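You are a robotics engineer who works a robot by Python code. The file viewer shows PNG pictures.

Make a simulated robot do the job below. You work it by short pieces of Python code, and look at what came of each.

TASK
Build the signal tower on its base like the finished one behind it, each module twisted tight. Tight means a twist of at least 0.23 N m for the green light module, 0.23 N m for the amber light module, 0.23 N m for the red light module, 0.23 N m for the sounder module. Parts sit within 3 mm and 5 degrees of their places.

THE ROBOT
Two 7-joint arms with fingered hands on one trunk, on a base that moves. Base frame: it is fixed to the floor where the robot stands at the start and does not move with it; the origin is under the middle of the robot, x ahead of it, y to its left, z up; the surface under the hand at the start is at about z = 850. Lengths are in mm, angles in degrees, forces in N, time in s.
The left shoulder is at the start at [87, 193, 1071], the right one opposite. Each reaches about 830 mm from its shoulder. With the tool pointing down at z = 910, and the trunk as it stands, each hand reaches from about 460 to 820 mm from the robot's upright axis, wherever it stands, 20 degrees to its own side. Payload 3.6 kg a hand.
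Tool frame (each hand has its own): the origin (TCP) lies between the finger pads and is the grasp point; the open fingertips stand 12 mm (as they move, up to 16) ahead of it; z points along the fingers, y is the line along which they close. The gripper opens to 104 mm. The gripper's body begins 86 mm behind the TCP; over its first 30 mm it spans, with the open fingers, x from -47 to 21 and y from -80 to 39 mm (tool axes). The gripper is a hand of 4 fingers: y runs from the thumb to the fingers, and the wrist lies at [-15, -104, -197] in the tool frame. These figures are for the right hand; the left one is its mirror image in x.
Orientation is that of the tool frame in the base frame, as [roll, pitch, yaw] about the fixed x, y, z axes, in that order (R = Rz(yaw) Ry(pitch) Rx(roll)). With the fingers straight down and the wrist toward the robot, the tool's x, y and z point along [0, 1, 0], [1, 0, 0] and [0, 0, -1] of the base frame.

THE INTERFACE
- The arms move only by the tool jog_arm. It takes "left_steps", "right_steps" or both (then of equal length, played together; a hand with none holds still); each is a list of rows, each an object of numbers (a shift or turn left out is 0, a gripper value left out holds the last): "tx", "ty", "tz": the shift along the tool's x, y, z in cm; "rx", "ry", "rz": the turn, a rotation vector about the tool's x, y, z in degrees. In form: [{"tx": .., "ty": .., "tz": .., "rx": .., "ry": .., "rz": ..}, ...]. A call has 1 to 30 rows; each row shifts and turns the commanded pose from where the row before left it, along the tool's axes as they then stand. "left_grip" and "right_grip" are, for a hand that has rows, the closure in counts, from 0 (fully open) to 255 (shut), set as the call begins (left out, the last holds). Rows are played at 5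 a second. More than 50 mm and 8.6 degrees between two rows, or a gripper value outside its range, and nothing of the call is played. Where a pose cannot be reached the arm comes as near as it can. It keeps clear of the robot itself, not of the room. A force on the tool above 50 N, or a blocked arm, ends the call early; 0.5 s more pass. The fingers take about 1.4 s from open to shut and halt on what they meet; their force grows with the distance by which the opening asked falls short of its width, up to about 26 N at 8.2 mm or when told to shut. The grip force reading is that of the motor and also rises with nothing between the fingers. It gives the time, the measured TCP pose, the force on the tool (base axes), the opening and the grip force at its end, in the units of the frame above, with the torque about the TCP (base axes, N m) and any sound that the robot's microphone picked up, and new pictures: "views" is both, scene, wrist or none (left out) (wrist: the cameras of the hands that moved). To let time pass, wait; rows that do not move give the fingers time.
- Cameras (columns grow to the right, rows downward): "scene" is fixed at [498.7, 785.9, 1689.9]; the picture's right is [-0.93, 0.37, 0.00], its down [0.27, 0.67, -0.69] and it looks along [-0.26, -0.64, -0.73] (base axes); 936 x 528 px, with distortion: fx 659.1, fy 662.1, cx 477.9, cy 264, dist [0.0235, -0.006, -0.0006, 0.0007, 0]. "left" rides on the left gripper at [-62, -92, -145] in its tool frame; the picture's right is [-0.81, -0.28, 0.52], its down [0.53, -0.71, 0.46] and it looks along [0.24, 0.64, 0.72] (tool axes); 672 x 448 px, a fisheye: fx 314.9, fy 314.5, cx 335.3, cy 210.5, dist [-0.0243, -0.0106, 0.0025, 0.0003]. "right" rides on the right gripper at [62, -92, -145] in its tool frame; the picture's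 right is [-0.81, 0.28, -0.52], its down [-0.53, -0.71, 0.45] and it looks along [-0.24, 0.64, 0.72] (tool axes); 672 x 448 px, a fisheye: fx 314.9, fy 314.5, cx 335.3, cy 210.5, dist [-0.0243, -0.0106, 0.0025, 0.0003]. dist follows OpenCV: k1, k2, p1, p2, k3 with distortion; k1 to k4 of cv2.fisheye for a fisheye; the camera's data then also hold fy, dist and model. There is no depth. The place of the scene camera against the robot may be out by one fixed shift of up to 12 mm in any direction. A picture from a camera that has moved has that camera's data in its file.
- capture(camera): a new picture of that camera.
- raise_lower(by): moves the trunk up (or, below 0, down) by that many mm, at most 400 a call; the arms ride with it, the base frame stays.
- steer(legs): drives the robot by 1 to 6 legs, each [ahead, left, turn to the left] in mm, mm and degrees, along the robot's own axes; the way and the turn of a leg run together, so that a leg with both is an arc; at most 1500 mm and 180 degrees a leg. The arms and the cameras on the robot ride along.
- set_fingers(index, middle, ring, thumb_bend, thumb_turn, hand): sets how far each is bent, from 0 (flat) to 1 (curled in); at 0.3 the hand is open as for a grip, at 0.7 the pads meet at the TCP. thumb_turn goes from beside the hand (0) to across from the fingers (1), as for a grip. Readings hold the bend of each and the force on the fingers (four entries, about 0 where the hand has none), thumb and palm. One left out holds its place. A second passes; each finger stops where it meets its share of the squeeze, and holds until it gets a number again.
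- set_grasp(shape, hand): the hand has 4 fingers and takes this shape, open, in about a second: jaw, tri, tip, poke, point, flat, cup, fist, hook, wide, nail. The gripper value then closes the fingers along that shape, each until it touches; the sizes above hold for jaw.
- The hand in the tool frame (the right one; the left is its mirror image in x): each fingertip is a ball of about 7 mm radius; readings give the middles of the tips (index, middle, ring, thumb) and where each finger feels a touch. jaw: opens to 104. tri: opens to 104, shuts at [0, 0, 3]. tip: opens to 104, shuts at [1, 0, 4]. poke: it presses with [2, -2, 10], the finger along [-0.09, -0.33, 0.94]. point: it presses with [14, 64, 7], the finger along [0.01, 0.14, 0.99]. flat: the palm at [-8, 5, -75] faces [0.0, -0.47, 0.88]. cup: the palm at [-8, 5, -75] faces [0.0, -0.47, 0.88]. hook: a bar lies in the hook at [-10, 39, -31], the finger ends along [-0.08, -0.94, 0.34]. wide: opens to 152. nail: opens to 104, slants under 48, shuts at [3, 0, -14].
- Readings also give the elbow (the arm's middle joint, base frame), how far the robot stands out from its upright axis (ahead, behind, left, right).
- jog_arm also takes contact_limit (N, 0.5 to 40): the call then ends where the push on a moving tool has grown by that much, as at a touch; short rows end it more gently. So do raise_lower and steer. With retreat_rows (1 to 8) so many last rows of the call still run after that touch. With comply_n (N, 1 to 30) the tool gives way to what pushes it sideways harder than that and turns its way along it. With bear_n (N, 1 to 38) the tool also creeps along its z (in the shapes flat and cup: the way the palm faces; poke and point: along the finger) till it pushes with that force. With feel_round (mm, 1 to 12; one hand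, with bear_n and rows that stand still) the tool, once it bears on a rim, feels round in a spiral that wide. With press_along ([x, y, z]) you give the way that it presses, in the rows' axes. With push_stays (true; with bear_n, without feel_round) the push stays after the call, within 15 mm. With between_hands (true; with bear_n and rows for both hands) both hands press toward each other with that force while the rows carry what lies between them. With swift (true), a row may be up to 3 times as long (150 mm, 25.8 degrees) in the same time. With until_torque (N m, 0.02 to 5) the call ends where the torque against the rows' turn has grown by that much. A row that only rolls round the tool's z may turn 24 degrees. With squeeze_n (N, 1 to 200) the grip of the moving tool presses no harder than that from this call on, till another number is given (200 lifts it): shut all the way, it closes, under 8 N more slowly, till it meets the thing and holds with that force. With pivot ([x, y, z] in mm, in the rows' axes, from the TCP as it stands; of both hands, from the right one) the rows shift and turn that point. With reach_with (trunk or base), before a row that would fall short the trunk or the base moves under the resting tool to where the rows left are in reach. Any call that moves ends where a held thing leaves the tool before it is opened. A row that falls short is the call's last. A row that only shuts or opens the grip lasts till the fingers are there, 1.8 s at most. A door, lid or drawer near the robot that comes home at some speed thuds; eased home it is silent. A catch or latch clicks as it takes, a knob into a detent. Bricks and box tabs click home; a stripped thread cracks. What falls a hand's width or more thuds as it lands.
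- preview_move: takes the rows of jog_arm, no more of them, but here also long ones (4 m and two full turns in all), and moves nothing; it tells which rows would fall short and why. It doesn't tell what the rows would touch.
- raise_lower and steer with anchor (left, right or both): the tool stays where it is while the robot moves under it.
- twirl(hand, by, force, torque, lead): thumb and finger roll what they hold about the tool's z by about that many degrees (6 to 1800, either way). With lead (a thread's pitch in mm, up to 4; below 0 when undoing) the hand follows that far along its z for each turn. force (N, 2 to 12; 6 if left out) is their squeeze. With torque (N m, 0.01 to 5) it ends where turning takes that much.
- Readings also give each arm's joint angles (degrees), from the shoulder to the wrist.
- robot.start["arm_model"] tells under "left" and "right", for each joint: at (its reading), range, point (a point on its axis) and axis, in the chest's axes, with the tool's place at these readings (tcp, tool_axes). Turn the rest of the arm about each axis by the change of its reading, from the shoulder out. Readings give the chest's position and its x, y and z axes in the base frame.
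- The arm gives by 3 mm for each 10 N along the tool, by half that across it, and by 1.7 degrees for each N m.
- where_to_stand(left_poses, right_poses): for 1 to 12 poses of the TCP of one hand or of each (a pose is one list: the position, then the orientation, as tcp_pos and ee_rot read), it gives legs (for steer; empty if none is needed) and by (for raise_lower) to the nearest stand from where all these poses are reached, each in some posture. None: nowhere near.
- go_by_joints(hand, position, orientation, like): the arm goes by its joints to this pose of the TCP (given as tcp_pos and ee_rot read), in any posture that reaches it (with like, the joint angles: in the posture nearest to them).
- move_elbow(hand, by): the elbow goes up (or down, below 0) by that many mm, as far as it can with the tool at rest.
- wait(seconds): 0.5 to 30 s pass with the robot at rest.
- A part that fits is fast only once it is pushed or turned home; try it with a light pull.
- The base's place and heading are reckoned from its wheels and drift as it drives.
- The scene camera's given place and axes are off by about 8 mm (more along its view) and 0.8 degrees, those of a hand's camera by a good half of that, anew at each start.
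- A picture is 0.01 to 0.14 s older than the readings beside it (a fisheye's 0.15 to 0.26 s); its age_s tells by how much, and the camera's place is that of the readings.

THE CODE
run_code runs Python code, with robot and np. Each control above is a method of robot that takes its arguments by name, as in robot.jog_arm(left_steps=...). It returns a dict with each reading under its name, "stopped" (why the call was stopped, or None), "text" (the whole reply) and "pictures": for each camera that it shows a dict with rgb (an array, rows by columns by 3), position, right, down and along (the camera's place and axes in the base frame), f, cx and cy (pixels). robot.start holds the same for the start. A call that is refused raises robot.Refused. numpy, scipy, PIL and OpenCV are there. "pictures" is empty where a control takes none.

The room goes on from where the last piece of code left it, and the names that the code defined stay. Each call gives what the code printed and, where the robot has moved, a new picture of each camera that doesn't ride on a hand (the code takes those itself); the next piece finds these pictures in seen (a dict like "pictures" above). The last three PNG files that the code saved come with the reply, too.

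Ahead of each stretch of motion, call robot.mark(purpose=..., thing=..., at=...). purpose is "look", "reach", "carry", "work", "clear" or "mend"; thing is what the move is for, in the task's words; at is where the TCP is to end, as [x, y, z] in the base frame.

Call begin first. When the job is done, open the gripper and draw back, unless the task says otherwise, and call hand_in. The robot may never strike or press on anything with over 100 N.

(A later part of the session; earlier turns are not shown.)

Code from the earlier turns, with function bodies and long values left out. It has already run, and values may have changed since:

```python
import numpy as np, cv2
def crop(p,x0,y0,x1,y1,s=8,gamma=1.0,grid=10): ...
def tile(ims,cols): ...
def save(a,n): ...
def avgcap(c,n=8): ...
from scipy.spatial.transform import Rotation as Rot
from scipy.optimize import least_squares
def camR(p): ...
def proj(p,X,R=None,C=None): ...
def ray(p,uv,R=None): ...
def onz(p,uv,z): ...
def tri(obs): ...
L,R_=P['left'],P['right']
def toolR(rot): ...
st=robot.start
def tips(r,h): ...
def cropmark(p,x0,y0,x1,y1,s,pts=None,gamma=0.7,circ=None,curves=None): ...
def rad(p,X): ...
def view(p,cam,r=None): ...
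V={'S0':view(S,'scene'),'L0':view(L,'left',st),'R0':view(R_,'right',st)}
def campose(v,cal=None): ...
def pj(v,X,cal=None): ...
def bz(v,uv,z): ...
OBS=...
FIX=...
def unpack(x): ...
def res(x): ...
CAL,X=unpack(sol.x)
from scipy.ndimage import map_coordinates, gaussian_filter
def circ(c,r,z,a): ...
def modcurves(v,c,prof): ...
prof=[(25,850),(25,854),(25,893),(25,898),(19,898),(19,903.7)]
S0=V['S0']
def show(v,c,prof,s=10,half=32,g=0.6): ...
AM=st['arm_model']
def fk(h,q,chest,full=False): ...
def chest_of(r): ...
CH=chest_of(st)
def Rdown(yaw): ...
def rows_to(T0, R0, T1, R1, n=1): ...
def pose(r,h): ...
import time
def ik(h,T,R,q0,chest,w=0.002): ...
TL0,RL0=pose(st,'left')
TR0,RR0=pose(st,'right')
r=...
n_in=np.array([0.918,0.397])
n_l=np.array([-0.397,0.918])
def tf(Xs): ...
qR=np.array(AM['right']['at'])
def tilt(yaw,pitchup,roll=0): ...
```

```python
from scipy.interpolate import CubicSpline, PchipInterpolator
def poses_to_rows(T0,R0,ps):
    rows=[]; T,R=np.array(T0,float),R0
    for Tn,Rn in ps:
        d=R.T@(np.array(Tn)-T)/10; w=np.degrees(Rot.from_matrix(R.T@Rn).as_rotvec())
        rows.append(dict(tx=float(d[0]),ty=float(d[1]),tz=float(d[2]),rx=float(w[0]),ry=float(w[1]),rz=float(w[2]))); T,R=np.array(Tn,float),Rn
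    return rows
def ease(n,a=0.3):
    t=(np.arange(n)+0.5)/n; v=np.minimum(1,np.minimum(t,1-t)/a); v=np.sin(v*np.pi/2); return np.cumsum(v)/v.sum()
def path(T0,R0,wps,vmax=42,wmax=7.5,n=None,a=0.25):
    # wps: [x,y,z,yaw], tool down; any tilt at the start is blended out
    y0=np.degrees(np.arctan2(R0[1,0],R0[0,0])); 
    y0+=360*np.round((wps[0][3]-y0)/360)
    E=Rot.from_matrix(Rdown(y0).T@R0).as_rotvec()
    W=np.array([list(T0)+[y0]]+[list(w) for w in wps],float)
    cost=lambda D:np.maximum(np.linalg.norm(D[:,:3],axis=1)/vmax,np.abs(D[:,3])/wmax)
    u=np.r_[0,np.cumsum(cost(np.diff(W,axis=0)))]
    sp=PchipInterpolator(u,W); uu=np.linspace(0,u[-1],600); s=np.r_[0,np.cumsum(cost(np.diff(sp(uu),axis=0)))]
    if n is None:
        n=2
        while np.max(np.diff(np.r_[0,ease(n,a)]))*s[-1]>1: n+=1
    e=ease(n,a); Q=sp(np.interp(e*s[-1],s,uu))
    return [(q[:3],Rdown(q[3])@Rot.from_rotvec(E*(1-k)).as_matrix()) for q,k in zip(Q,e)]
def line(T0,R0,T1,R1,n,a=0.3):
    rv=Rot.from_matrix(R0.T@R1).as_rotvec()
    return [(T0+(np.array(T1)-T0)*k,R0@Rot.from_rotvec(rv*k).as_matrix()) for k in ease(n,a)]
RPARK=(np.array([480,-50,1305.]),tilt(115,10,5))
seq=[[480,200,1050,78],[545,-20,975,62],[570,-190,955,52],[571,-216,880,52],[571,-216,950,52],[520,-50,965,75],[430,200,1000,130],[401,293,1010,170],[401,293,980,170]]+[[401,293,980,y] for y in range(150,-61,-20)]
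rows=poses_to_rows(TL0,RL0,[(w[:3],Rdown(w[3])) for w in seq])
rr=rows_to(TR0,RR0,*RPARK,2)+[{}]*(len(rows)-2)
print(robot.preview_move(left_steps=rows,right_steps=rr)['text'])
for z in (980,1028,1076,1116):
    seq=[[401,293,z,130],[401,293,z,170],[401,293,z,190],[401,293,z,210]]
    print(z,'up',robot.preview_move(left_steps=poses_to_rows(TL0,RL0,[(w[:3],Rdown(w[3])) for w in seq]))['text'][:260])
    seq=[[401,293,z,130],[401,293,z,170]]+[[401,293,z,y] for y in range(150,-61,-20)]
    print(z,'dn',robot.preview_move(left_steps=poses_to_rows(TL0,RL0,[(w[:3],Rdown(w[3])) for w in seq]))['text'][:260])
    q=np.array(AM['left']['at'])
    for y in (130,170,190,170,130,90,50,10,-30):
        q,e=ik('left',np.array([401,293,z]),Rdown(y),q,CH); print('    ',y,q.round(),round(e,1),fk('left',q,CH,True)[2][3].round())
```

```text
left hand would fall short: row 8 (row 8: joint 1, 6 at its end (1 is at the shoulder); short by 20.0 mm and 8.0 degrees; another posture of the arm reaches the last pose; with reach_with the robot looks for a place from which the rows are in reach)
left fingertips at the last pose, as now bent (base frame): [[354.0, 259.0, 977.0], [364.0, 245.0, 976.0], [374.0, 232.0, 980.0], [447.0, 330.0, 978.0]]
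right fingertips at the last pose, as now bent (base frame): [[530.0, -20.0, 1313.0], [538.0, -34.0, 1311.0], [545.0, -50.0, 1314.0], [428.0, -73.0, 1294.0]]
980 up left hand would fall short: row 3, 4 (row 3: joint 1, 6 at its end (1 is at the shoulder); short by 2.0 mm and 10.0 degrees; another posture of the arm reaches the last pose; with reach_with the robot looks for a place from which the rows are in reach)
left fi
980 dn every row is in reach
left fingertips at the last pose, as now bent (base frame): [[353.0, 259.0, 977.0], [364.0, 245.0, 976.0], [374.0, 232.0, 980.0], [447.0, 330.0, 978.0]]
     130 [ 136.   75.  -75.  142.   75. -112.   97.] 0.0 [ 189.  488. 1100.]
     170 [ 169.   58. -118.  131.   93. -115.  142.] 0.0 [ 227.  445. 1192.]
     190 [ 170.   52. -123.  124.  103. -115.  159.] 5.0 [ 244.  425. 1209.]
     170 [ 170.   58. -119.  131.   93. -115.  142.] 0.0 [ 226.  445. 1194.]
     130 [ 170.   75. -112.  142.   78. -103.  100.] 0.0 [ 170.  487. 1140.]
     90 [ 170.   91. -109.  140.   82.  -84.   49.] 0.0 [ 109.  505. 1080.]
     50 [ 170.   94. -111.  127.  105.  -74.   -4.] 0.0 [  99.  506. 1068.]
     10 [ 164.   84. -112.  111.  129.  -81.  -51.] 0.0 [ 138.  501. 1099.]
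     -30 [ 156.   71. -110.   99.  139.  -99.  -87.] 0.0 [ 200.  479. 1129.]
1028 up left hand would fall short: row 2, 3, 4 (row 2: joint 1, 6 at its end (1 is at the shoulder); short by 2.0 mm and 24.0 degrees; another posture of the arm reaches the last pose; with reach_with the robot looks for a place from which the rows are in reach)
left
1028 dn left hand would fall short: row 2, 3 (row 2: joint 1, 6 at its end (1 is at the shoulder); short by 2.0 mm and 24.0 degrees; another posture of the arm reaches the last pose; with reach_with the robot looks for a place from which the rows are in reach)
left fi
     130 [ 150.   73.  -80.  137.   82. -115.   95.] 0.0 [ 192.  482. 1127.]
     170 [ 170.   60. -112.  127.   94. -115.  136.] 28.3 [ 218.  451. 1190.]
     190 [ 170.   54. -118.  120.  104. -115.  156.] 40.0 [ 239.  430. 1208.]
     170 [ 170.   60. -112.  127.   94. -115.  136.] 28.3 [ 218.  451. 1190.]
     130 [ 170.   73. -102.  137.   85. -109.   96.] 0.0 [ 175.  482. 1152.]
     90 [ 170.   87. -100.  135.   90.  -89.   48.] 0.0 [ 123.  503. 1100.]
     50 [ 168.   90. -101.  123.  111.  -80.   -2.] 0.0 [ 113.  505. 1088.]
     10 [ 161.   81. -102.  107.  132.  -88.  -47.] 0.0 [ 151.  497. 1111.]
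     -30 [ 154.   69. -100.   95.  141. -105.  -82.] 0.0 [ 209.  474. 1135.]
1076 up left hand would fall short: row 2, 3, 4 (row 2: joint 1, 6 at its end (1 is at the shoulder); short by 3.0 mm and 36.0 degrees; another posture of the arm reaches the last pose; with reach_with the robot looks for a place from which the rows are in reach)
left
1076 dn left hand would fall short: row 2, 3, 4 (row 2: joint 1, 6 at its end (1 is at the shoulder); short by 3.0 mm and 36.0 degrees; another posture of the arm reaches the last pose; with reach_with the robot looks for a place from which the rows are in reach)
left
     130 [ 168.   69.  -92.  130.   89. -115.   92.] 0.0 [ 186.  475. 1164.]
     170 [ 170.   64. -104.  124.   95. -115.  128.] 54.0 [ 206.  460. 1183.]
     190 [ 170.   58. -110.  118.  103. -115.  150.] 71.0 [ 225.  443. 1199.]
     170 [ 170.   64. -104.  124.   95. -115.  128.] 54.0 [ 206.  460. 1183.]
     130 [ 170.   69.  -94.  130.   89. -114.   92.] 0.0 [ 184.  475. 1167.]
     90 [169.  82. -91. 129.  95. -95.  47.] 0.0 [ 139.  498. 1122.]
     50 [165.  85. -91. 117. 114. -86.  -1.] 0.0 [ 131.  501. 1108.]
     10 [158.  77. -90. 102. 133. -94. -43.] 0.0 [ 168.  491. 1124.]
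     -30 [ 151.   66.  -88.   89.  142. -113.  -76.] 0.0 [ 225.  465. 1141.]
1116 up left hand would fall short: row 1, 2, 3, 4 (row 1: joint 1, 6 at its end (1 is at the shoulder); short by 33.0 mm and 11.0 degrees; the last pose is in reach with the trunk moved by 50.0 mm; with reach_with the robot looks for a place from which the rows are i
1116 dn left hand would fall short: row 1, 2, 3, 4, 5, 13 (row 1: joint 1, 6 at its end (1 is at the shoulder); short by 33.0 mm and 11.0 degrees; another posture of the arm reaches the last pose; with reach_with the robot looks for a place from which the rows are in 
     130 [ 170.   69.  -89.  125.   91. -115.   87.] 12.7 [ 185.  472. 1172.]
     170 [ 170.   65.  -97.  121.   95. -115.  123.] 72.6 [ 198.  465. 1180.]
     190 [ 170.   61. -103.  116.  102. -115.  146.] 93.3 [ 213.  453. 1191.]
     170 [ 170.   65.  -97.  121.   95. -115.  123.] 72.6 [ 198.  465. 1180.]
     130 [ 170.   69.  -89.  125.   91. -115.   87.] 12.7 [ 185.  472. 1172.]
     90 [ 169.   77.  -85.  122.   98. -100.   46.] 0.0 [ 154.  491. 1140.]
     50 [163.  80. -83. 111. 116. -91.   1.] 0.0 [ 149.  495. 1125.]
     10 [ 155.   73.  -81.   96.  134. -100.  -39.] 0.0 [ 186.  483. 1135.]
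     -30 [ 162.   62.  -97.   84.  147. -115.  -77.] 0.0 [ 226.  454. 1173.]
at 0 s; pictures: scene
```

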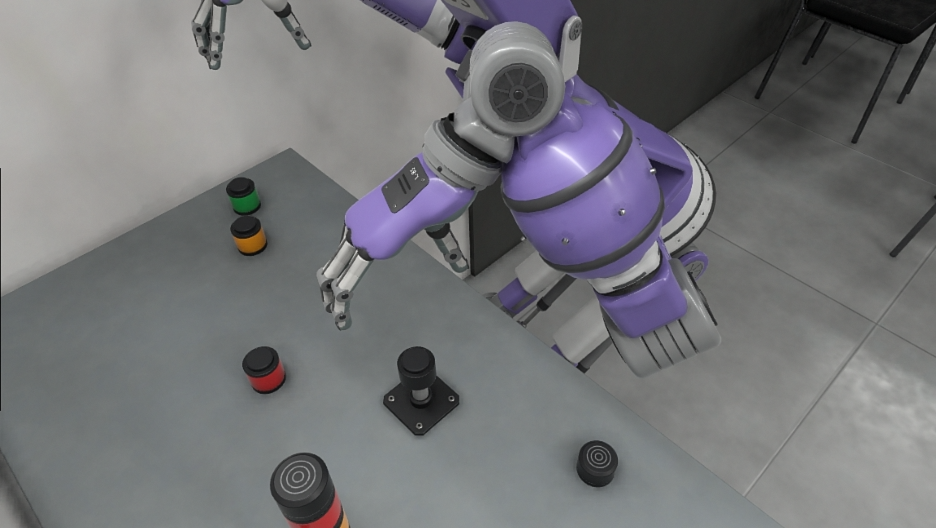

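```python
LOG=[]
def brief(r,h='left'):
    print('t',r['t'],'stop',r['stopped'],'|',r[h+'_tcp_pos'],r[h+'_ee_rot'],'F',r[h+'_contact_force'],'Tq',r[h+'_torque'],'gap',r[h+'_finger_gap'],'gf',r[h+'_grasp_force'])
    print('   q',r[h+'_joint angles'],'el',r[h+'_elbow'],'tips',r[h+'_fingertips'],'ff',r[h+'_finger forces'],'chest',r['chest position'],'base',r['robot x, y, heading'])
    extra={k:v for k,v in r.items() if k not in st and k not in('pictures',)}
    if extra: print('   extra',extra)
def do(name,**k):
    global cur
    r=getattr(robot,name)(**k); cur=r; LOG.append((name,k,r)); brief(r); return r
ps=path(TL0,RL0,[[470,230,1075,80],[545,-20,972,62],[570,-205,950,52]])
rows=poses_to_rows(TL0,RL0,ps); print(len(rows))
rr=poses_to_rows(TR0,RR0,line(TR0,RR0,*RPARK,9)); rr+= [dict(tx=0.)]*(len(rows)-len(rr))
pv=robot.preview_move(left_steps=rows,right_steps=rr); print(pv['text'])
if 'every row' in pv['text']:
    robot.mark(purpose='reach',thing='green light module',at=[570,-205,950])
    do('set_grasp',shape='tri',hand='left')
    r=do('jog_arm',left_steps=rows,right_steps=rr,left_grip=45)
    brief(r,'right')
    def snap(tag,cams=('scene','left','right')):
        for c in cams: V[c[0].upper()+tag]=view(avgcap(c,6),c,cur)
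    snap('1')
    for c in 'LR': save(cv2.resize(V[c+'1']['rgb'],None,fx=2,fy=2,interpolation=cv2.INTER_CUBIC),c+'.png')
```

```text
20
every row is in reach
left fingertips at the last pose, as now bent (base frame): [[614.0, -246.0, 946.0], [625.0, -234.0, 945.0], [636.0, -221.0, 949.0], [525.0, -170.0, 947.0]]
right fingertips at the last pose, as now bent (base frame): [[530.0, -20.0, 1313.0], [538.0, -35.0, 1311.0], [545.0, -50.0, 1314.0], [428.0, -73.0, 1294.0]]
t 0.9 stop None | [422.2, 377.8, 1206.9] [-180.0, 0.0, 89.9] F [1.0, 0.1, -0.5] Tq [0.0, 0.0, 0.0] gap 101.9 gf 0.0
   q [157.1, 68.9, -61.0, 94.1, 90.2, -115.2, 24.8] el [195.2, 473.6, 1156.6] tips [[-9.1, 58.0, 2.9], [8.9, 59.5, 4.5], [24.5, -6.4, -50.7], [0.8, -59.3, 1.2]] ff [0.0, 0.0, 0.0, 0.0, 0.0, 0.1] chest [70.2, 0.2, 1081.7] base [0.2, -2.3, -0.1]
t 5.3 stop None | [572.2, -204.9, 948.4] [-180.0, -0.3, 52.1] F [0.4, -0.4, 1.5] Tq [-0.01, -0.01, 0.0] gap 86.8 gf 0.0
   q [129.7, -4.7, -83.6, 69.3, 70.2, -68.1, 39.5] el [392.9, 137.1, 1106.4] tips [[-8.6, 50.4, 3.8], [9.5, 49.9, 4.0], [25.4, -6.5, -55.3], [0.1, -51.6, 2.4]] ff [0.1, 0.0, 0.0, 0.0, 0.1, 0.0] chest [69.1, 0.3, 1084.8] base [0.2, -2.3, -0.1]
   extra {"left joints allow a turn about the tool's z of": [60.0, -50.0], "right joints allow a turn about the tool's z of": [40.0, -30.0]}
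t 5.3 stop None | [480.5, -47.7, 1304.4] [169.9, -5.1, 115.4] F [0.1, 0.2, 0.1] Tq [-0.02, 0.01, 0.0] gap 103.8 gf 0.1
   q [158.6, 26.1, -55.9, 80.0, -89.8, 101.3, -141.5] el [317.4, -306.4, 1252.1] tips [[6.1, 58.2, 3.2], [-10.3, 58.7, 4.1], [-28.0, 59.0, -0.3], [-0.9, -58.9, 1.0]] ff [0.1, 0.0, 0.1, 0.0, 0.0, 0.1] chest [69.1, 0.3, 1084.8] base [0.2, -2.3, -0.1]
   extra {"left joints allow a turn about the tool's z of": [60.0, -50.0], "right joints allow a turn about the tool's z of": [40.0, -30.0]}
at 5 s; pictures: scene, L.png, R.png
```

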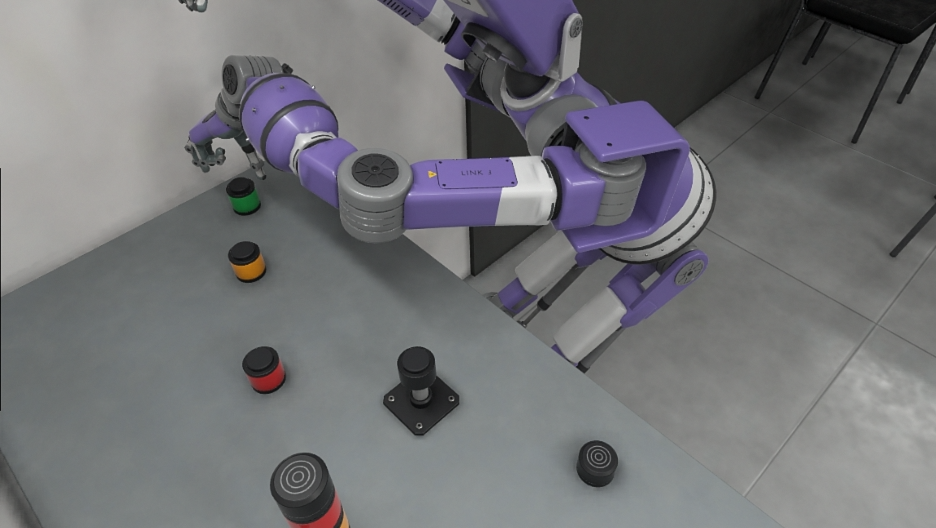

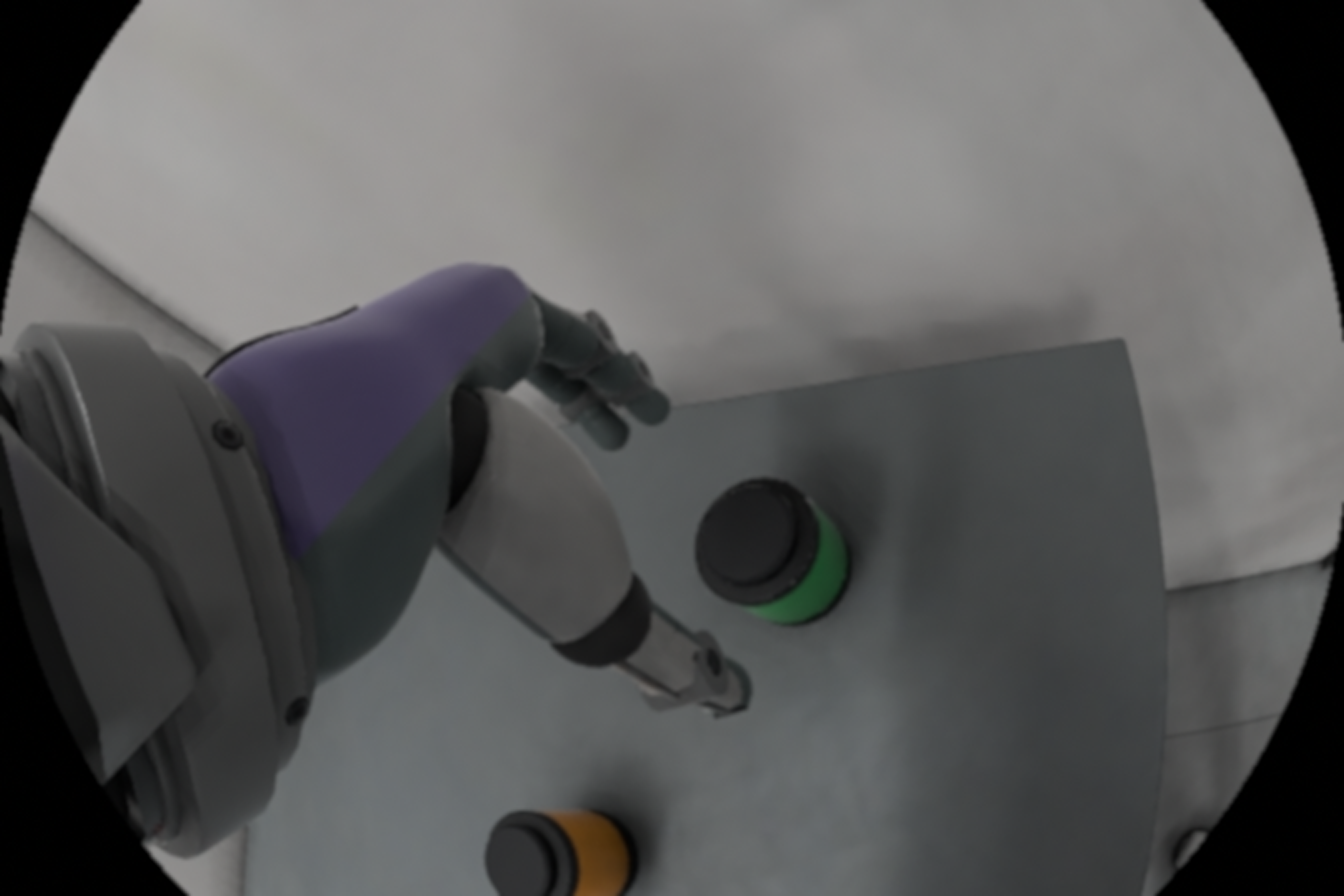

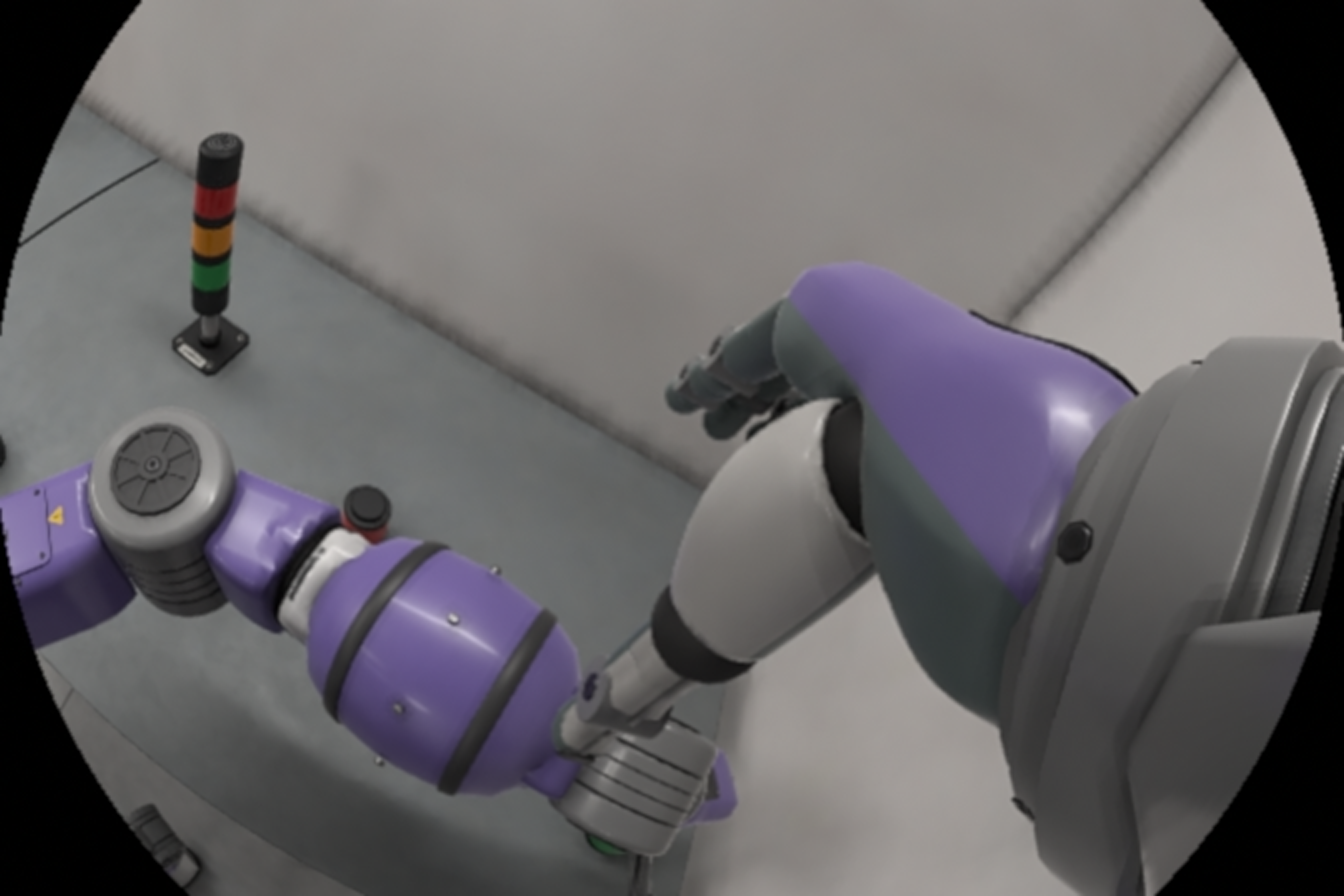

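```python
print(cur['text'])
S1,L1,R1=V['S1'],V['L1'],V['R1']
save(tile([crop(S0,200,165,300,295,6,0.6),crop(S1,200,165,300,295,6,0.6)],2),'a.png')
save(tile([show(L1,X['green'],prof,7,55),crop(L1,230,390,330,448,7,0.6)],2),'b.png')
d=np.abs(S0['rgbf']-S1['rgbf']).max(2); save(np.clip(d*4,0,255).astype(np.uint8),'c.png')
print([np.round(p[0]) for p in ps])
```

```text
t: 5.3
left_tcp_pos: [572.2, -204.9, 948.4]
left_ee_rot: [-180.0, -0.3, 52.1]
left_contact_force: [0.4, -0.4, 1.5]
left_torque: [-0.01, -0.01, 0.0]
left_finger_gap: 86.8
left_grasp_force: 0.0
left_shape: tri
left_bend: [0.37, 0.37, 0.95, 0.36, 0.98]
left_finger forces: [0.1, 0.0, 0.0, 0.0, 0.1, 0.0]
left_fingertips: [[-8.6, 50.4, 3.8], [9.5, 49.9, 4.0], [25.4, -6.5, -55.3], [0.1, -51.6, 2.4]]
left_joint angles: [129.7, -4.7, -83.6, 69.3, 70.2, -68.1, 39.5]
left_elbow: [392.9, 137.1, 1106.4]
right_tcp_pos: [480.5, -47.7, 1304.4]
right_ee_rot: [169.9, -5.1, 115.4]
right_contact_force: [0.1, 0.2, 0.1]
right_torque: [-0.02, 0.01, 0.0]
right_finger_gap: 103.8
right_grasp_force: 0.1
right_shape: jaw
right_bend: [0.3, 0.3, 0.3, 0.3, 0.97]
right_finger forces: [0.1, 0.0, 0.1, 0.0, 0.0, 0.1]
right_fingertips: [[6.1, 58.2, 3.2], [-10.3, 58.7, 4.1], [-28.0, 59.0, -0.3], [-0.9, -58.9, 1.0]]
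right_joint angles: [158.6, 26.1, -55.9, 80.0, -89.8, 101.3, -141.5]
right_elbow: [317.4, -306.4, 1252.1]
left joints allow a turn about the tool's z of: [60.0, -50.0]
right joints allow a turn about the tool's z of: [40.0, -30.0]
trunk travel left (down, up): [-300.0, 236.0]
robot x, y, heading: [0.2, -2.3, -0.1]
stands out: [641.0, 284.0, 260.0, 387.0]
chest position: [69.1, 0.3, 1084.8]
chest axes: [[0.8283, 0.0, -0.5603], [0.0, 1.0, 0.0], [0.5603, 0.0, 0.8283]]
[array([ 424.,  374., 1202.]), array([ 428.,  362., 1188.]), array([ 434.,  342., 1168.]), array([ 442.,  317., 1142.]), array([ 452.,  287., 1116.]), array([ 462.,  256., 1092.]), array([ 472.,  222., 1070.]), array([ 484.,  188., 1051.]), array([ 496.,  153., 1033.]), array([ 508.,  117., 1016.]), array([ 519.,   81., 1001.]), array([530.,  43., 988.]), array([540.,   5., 977.]), array([548., -35., 969.]), array([554., -75., 963.]), array([ 560., -115.,  957.]), array([ 565., -151.,  953.]), array([ 568., -180.,  951.]), array([ 569., -199.,  950.]), array([ 570., -205.,  950.])]
at 5 s; pictures: a.png, b.png, c.png
```

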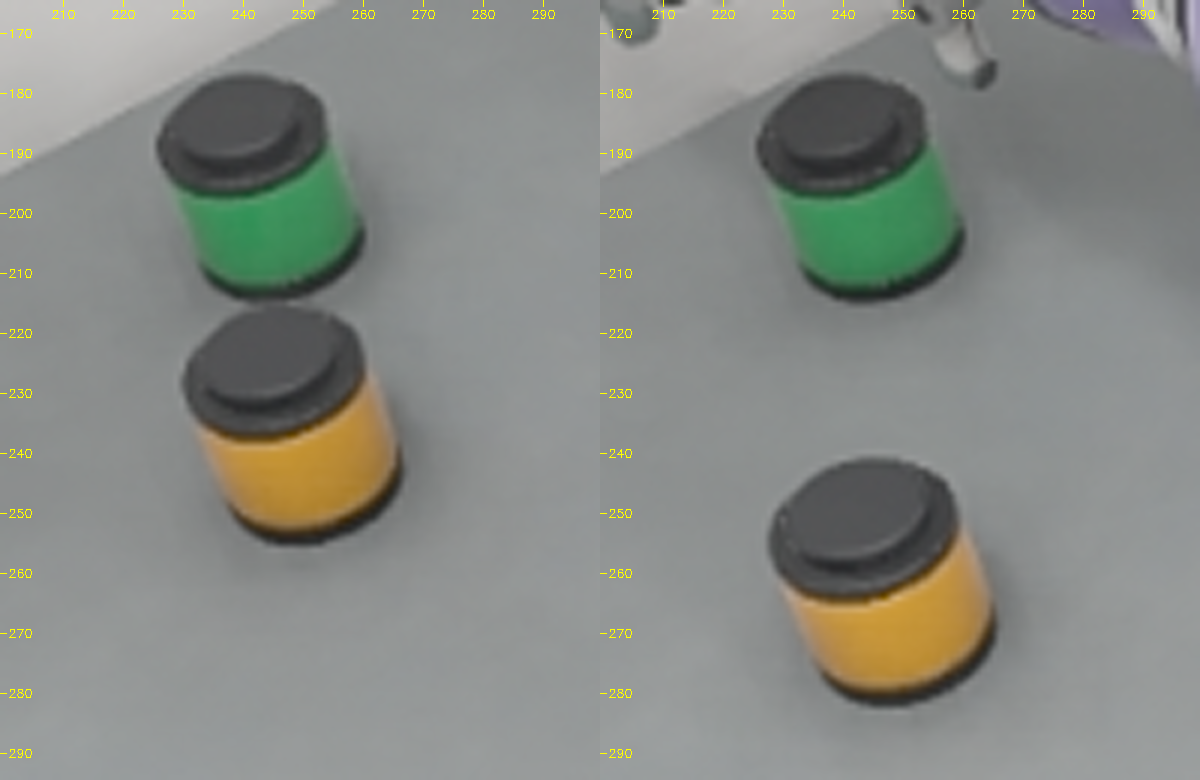

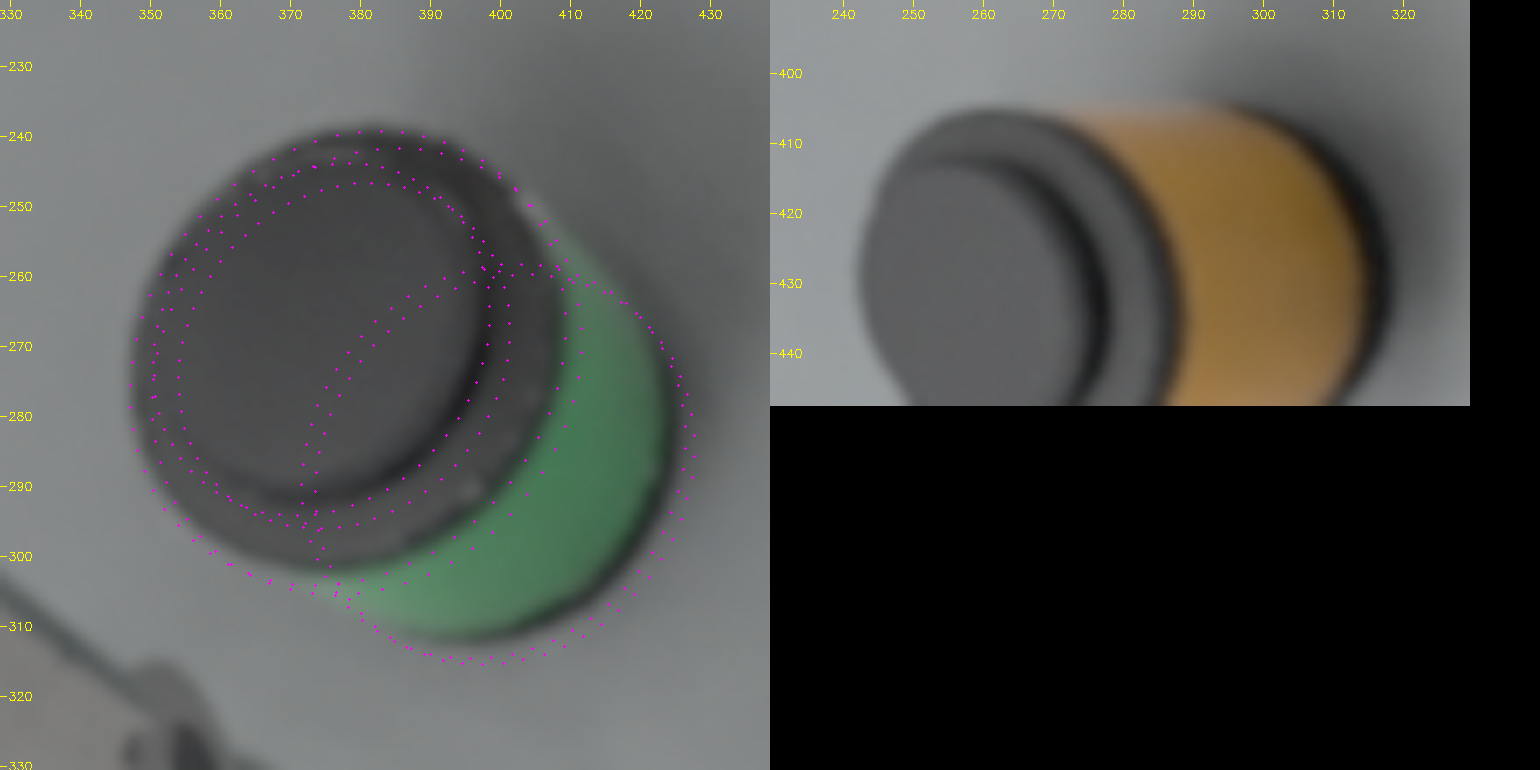

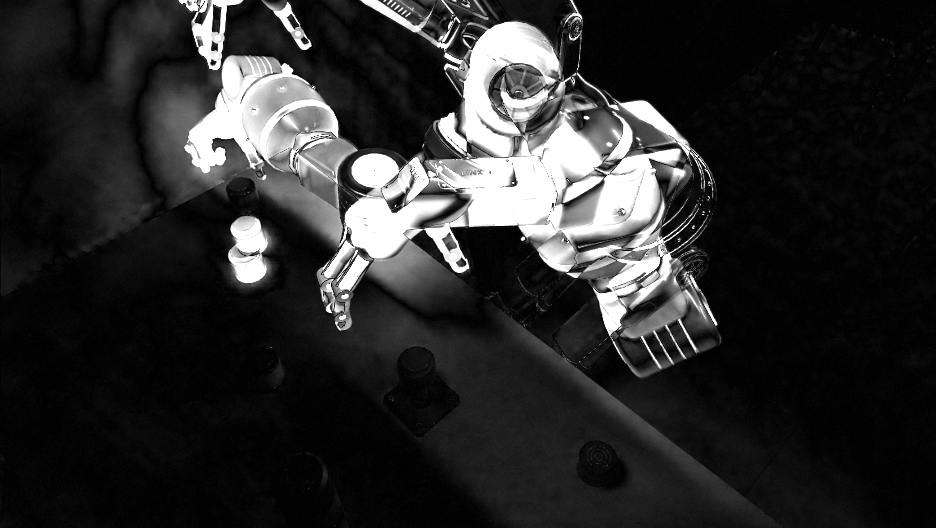

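```python
G=dict(zt=850.,R=24.3,H=47.5,b1=4.,b2=4.5,rs=18.5,hs=5.8,zb=948.7,hb=29.,Hs=35.,ch=4.,chr=4.)
OBJ={'green':np.array([571.6,-215.4]),'amber0':X['amber'][:2].copy(),'red':X['red'][:2].copy(),'base':X['base'][:2].copy(),
     'amber':bz(S1,(242.7,249.3),903.7)[0,:2],'snd':bz(S1,(598.3,456.3),885)[0,:2]}
print(OBJ)
def edgedefs(kind,g,z0):
    R=g['R']
    if kind=='light': return [('near',R,z0),('near',R,z0+g['b1']),('near',R,z0+g['H']-g['b2']),('far',R,z0+g['H']),('nearS',g['rs'],z0+g['H']+g['hs'])]
    if kind=='base': return [('near',R,z0-g['hb']),('far',R,z0),('nearS',g['rs'],z0+g['hs']),('side',R,(z0-g['hb'],z0))]
    if kind=='snd': return [('near',R,z0),('far',R,z0+g['Hs']-g['ch']),('side',R,(z0,z0+g['Hs']-g['ch']))]
def samples(v,c,kind,g,z0,step=2.0):
    # returns list of (edge index, angle, fraction)
    Rc,C=campose(v); d=np.hypot(*(C[:2]-c)); ph=np.arctan2(C[1]-c[1],C[0]-c[0]); out=[]
    pxr=g['R']*v['f']/np.linalg.norm(C-np.r_[c,z0]); 
    for k,(t,r,z) in enumerate(edgedefs(kind,g,z0)):
        al=np.arccos(min(r/d,1)); n=int(np.clip(pxr*2.6/step,8,30))
        if t=='near': an=ph+np.linspace(-1,1,n)*(al-0.2)
        elif t=='nearS': an=ph+np.linspace(-1,1,n//2+2)*0.9
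        elif t=='far':
            an=ph+np.pi+np.linspace(-1,1,n)*(np.pi-al-0.05)
            if kind!='snd':
                sh=g['hs']*d/max(C[2]-z,1)
                an=an[np.cos(an-ph-np.pi)*sh+g['rs']<g['R']-1.5]
        if t=='side':
            for s in(-1,1):
                for fr in np.linspace(.2,.8,4): out.append((k,ph+s*al,fr))
        else: out+=[(k,a,0) for a in an]
    return np.array(out)
def spts(c,kind,g,z0,sm,da=0,dfr=0):
    E=edgedefs(kind,g,z0); k=sm[:,0].astype(int); r=np.array([e[1] for e in E])[k]
    side=np.array([e[0]=='side' for e in E])[k]
    za=np.array([e[2][0] if e[0]=='side' else e[2] for e in E])[k]; zb=np.array([e[2][1] if e[0]=='side' else e[2] for e in E])[k]
    a=sm[:,1]+np.where(side,0,da)
    return np.c_[c[0]+r*np.cos(a),c[1]+r*np.sin(a),za+(zb-za)*(sm[:,2]+dfr)]
def measure(v,c,kind,g,z0,w=2.5,mask=None,use=None):
    sm=samples(v,c,kind,g,z0)
    if use is not None: sm=sm[np.isin(sm[:,0],use)]
    Pw=spts(c,kind,g,z0,sm); u=pj(v,Pw); t=pj(v,spts(c,kind,g,z0,sm,.01,.01))-u; t/=np.linalg.norm(t,axis=1)[:,None]
    nrm=np.c_[t[:,1],-t[:,0]]
    E=edgedefs(kind,g,z0); Po=Pw.copy(); Po[:,:2]=c+(Pw[:,:2]-c)*1.05
    nrm*=np.sign(((pj(v,Po)-u)*nrm).sum(1))[:,None]   # outward
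    img=v.get('sm')
    if img is None: img=v['sm']=gaussian_filter(v['rgbf'],(0.5,0.5,0))
    s=np.arange(-w-.5,w+.51,.125); Q=u[:,None,:]+nrm[:,None,:]*s[None,:,None]
    val=np.stack([map_coordinates(img[...,ch],[Q[...,1],Q[...,0]],order=3,mode='nearest',prefilter=False) for ch in range(3)],-1).max(-1)
    gr=(val[:,8:]-val[:,:-8]); ss=s[4:-4]
    sign={'light':[1,-1,1,1,-1],'base':[1,1,-1,1],'snd':[1,1,1]}[kind]
    gr*=np.array(sign)[sm[:,0].astype(int)][:,None]
    i=gr.argmax(1); pk=gr.max(1); H,W=img.shape[:2]
    thr=np.array({'light':[6,6,6,6,2.5],'base':[6,6,2.5,6],'snd':[6,6,6]}[kind])[sm[:,0].astype(int)]
    ok=(i>0)&(i<len(ss)-1)&(pk>thr)&(u[:,0]>3)&(u[:,0]<W-4)&(u[:,1]>3)&(u[:,1]<H-4)
    if mask is not None: ok&=mask(u)
    return sm[ok],(u+nrm*ss[i][:,None])[ok],nrm[ok]
def z0of(o,g): return g['zb'] if o=='base' else g['zt']
def kindof(o): return 'base' if o=='base' else 'snd' if o=='snd' else 'light'
EV=[('S0','green',None,None),('S0','amber0',None,None),('S0','red',None,None),('S0','base',None,None),('S0','snd',None,None),('S1','amber',None,None),
    ('L0','green',None,[0,2,3]),('L0','amber0',None,[0,2,3]),('L0','red',None,[0,2,3,4]),('R0','red',None,[0,2,3,4]),('R0','amber0',None,[0,2,3,4]),
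    ('L1','green',None,None),('L1','amber',None,None),('R1','red',lambda u:u[:,1]<262,[2,3,4])]
PO=[o for o in OBS if o[1] in('sA','sB','sC','sD','c1')]+[('L1','c1',(562.5,169.5),.7),('L0','basetop',(499.3,305.8),.4)]
PX={k:X[k].copy() for k in('sA','sB','sC','sD','c1')}
GFREE=['zt','R','H','b1','b2','rs','hs','zb','hb','Hs']
def solve(iters=(3.5,2.5,1.5),verbose=True):
    global CAL,G,OBJ,PX,VD
    on=list(OBJ); pn=list(PX); vn=[k for k in sorted({e[0] for e in EV}|{o[0] for o in PO}) if V[k]['cam']!='scene']
    for k in vn: VD.setdefault(k,np.zeros(6))
    def up(x):
        cal={'scene':x[:6],'left':x[6:12],'right':x[12:18]}; i=18
        g=dict(G); g.update(zip(GFREE,x[i:i+len(GFREE)])); i+=len(GFREE)
        ob=dict(zip(on,x[i:i+2*len(on)].reshape(-1,2))); i+=2*len(on)
        px=dict(zip(pn,x[i:i+3*len(pn)].reshape(-1,3))); i+=3*len(pn)
        return cal,g,ob,px,dict(zip(vn,x[i:].reshape(-1,6)))
    for w in iters:
        M=[(v,o,)+measure(V[v],OBJ[o],kindof(o),G,z0of(o,G),w,m,use) for v,o,m,use in EV]
        def f(x,parts=False):
            cal,g,ob,px,vd=up(x); r=[]
            cv=lambda v:{V[v]['cam']:cal[V[v]['cam']]+vd.get(v,0)}
            for v,o,sm,u,n in M:
                e=((pj(V[v],spts(ob[o],kindof(o),g,z0of(o,g),sm),cv(v))-u)*n).sum(1)/.5
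                r.append(np.sign(e)*np.sqrt(2*(np.sqrt(1+e*e)-1))*min(1,np.sqrt(25/max(len(e),1))))
            if parts: return r
            pp=dict(px); pp['basetop']=np.r_[ob['base'],g['zb']+g['hs']]
            for v,n,uv,s in PO: r.append((pj(V[v],pp[n],cv(v))[0]-uv)/s)
            for v,Xk,uv,s in FIX: r.append((pj(V[v],Xk,cal)[0]-uv)/s)
            r.append(cal['scene']/[10,10,14,.8,.8,.8])
            for h in['left','right']: r.append(cal[h]/[4,4,5,.5,.5,.5])
            for k in vn: r.append(vd[k]/[.4,.4,.4,.08,.08,.08])
            r.append([(px['sA'][2]-px[k][2])/.3 for k in['sB','sC','sD']]+[(px['c1'][2]-g['zt'])/1,(g['zt']-850)/4])
            r.append((px['sA']+px['sC']-px['sB']-px['sD'])[:2]/.3); r.append(((px['sA']+px['sC'])[:2]/2-ob['base'])/.3)
            for fn in EXTRA: r.append(fn(cal,g,ob))
            return np.concatenate(r)
        x0=np.concatenate([CAL['scene'],CAL['left'],CAL['right'],[G[k] for k in GFREE]]+[OBJ[k] for k in on]+[PX[k] for k in pn]+[VD[k] for k in vn])
        s=least_squares(f,x0,max_nfev=12); CAL,G,OBJ,PX,vd=up(s.x); VD.update(vd)
    sdv=np.sqrt(np.diag(np.linalg.inv(s.jac.T@s.jac))); sc,sg,so,_,_=up(sdv)
    if verbose:
        print('cost',s.cost); print(CAL); print({k:(round(G[k],2),round(sg[k],2)) for k in GFREE})
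        for k in on: print(k,OBJ[k],so[k])
        print([(m[0],m[1],len(e),round(float(np.sqrt(np.mean(e**2))),2)) for m,e in zip(M,f(s.x,True))]); print(VD)
    return M
VD={}; EXTRA=[]
t0=time.time(); M=solve(); print(time.time()-t0)
def showfit(v,o,s=7,half=50,c=None,z0=None,kind=None,pts=None):
    c=OBJ[o] if c is None else c; kind=kind or kindof(o); z0=z0of(o,G) if z0 is None else z0
    cv={V[v]['cam']:CAL[V[v]['cam']]+VD.get(v,0)}
    u=pj(V[v],spts(c,kind,G,z0,samples(V[v],c,kind,G,z0,1)),cv); m=u.mean(0).astype(int); H,W=V[v]['rgb'].shape[:2]
    return cropmark(V[v],max(m[0]-half,0),max(m[1]-half,0),min(m[0]+half,W),min(m[1]+half,H),s,gamma=.6,curves=[u],pts=pts)
save(tile([showfit('L1','green',6),showfit('L1','amber',6),showfit('S0','base',10,30),showfit('S0','red',10,30),showfit('S0','snd',10,30),showfit('L0','base',10,30)],3),'a.png')
```

```text
{'green': array([ 571.6, -215.4]), 'amber0': array([ 577.4 , -108.81]), 'red': array([596.89, 174.52]), 'base': array([400.81, 292.95]), 'amber': array([589.16, -48.55]), 'snd': array([219.75, 474.62])}
cost 72.08966000080243
{'scene': array([-0.14, 10.8 , 12.37, -0.97, -0.62,  0.11]), 'left': array([ 0.03,  3.22, -8.03, -0.2 ,  0.07,  0.1 ]), 'right': array([ 5.1 , -0.55, -2.42, -0.15,  0.04, -0.25])}
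{'zt': (np.float64(848.92), np.float64(1.16)), 'R': (np.float64(24.58), np.float64(0.11)), 'H': (np.float64(48.26), np.float64(0.44)), 'b1': (np.float64(8.81), np.float64(0.33)), 'b2': (np.float64(5.33), np.float64(0.42)), 'rs': (np.float64(16.26), np.float64(0.45)), 'hs': (np.float64(3.14), np.float64(0.74)), 'zb': (np.float64(947.3), np.float64(1.19)), 'hb': (np.float64(29.41), np.float64(0.89)), 'Hs': (np.float64(35.26), np.float64(0.95))}
green [ 573.3  -216.42] [0.96 0.89]
amber0 [ 578.74 -109.65] [0.94 0.84]
red [597.86 175.6 ] [1.01 0.8 ]
base [401.07 293.39] [0.9  0.85]
amber [590.42 -48.83] [0.95 0.85]
snd [219.27 474.63] [1.49 1.32]
[('S0', 'green', 74, 0.35), ('S0', 'amber0', 76, 0.23), ('S0', 'red', 92, 0.25), ('S0', 'base', 53, 0.39), ('S0', 'snd', 52, 0.25), ('S1', 'amber', 78, 0.22), ('L0', 'green', 39, 0.54), ('L0', 'amber0', 39, 0.6), ('L0', 'red', 53, 0.48), ('R0', 'red', 60, 0.35), ('R0', 'amber0', 55, 0.38), ('L1', 'green', 130, 0.35), ('L1', 'amber', 105, 0.32), ('R1', 'red', 30, 0.45)]
{'L0': array([ 0.07,  0.04,  0.  ,  0.03, -0.02,  0.01]), 'L1': array([-0.02, -0.06, -0.08, -0.02,  0.02, -0.01]), 'R0': array([-0.05, -0.01, -0.09, -0.01, -0.02,  0.  ]), 'R1': array([ 0.05,  0.01,  0.  ,  0.  ,  0.02, -0.  ])}
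5.953305959701538
at 5 s; pictures: a.png
```

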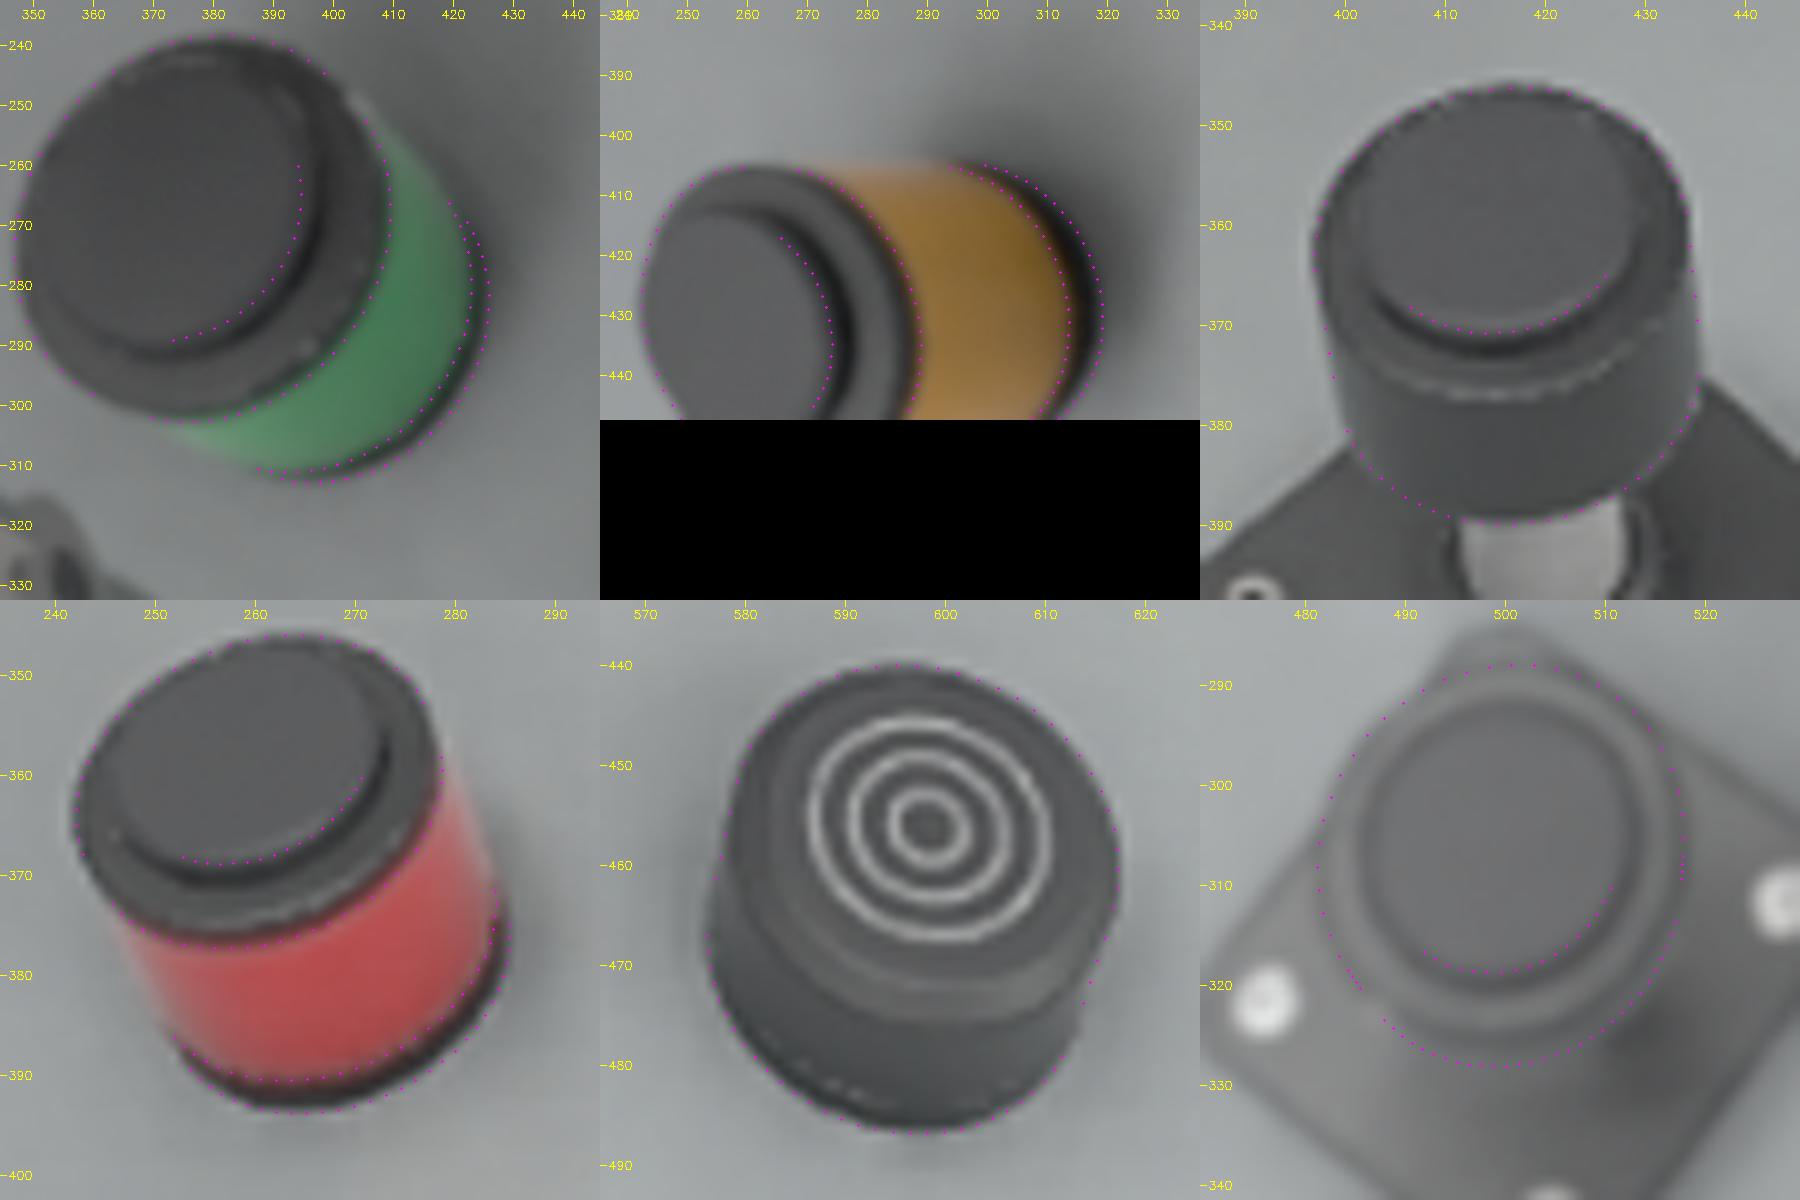

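```python
def go(wps,grip=None,vmax=42,wmax=7.5,n=None,check=True,a=0.25,**k):
    T,R=pose(cur,'left'); rows=poses_to_rows(T,R,path(T,R,wps,vmax,wmax,n,a))
    if check:
        pv=robot.preview_move(left_steps=rows)
        if 'every row' not in pv['text']: print('NOT MOVED',pv['text']); return None
    if grip is not None: k['left_grip']=grip
    print(len(rows),'rows'); return do('jog_arm',left_steps=rows,**k)
g=OBJ['green']
robot.mark(purpose='reach',thing='green light module',at=[g[0],g[1],879])
go([[g[0],g[1],915,52],[g[0],g[1],879,52]],vmax=18)
snap('2',('left',))
save(tile([cv2.resize(V['L2']['rgb'],None,fx=1.5,fy=1.5),showfit('L2','green',5,70)],2),'a.png')
```

```text
5 rows
t 6.8 stop None | [572.6, -216.6, 879.8] [179.8, 0.3, 52.1] F [-1.0, 0.5, 0.3] Tq [0.0, 0.02, -0.02] gap 86.8 gf 0.1
   q [125.8, -6.2, -89.3, 68.4, 67.0, -61.9, 42.6] el [394.7, 130.6, 1072.0] tips [[-8.6, 50.4, 3.8], [9.5, 49.9, 4.0], [25.4, -6.5, -55.3], [0.1, -51.6, 2.4]] ff [0.0, 0.0, 0.1, 0.0, 0.1, 0.0] chest [71.4, 0.0, 1075.6] base [0.2, -2.3, -0.1]
   extra {"left joints allow a turn about the tool's z of": [60.0, -40.0]}
at 7 s; pictures: scene
```

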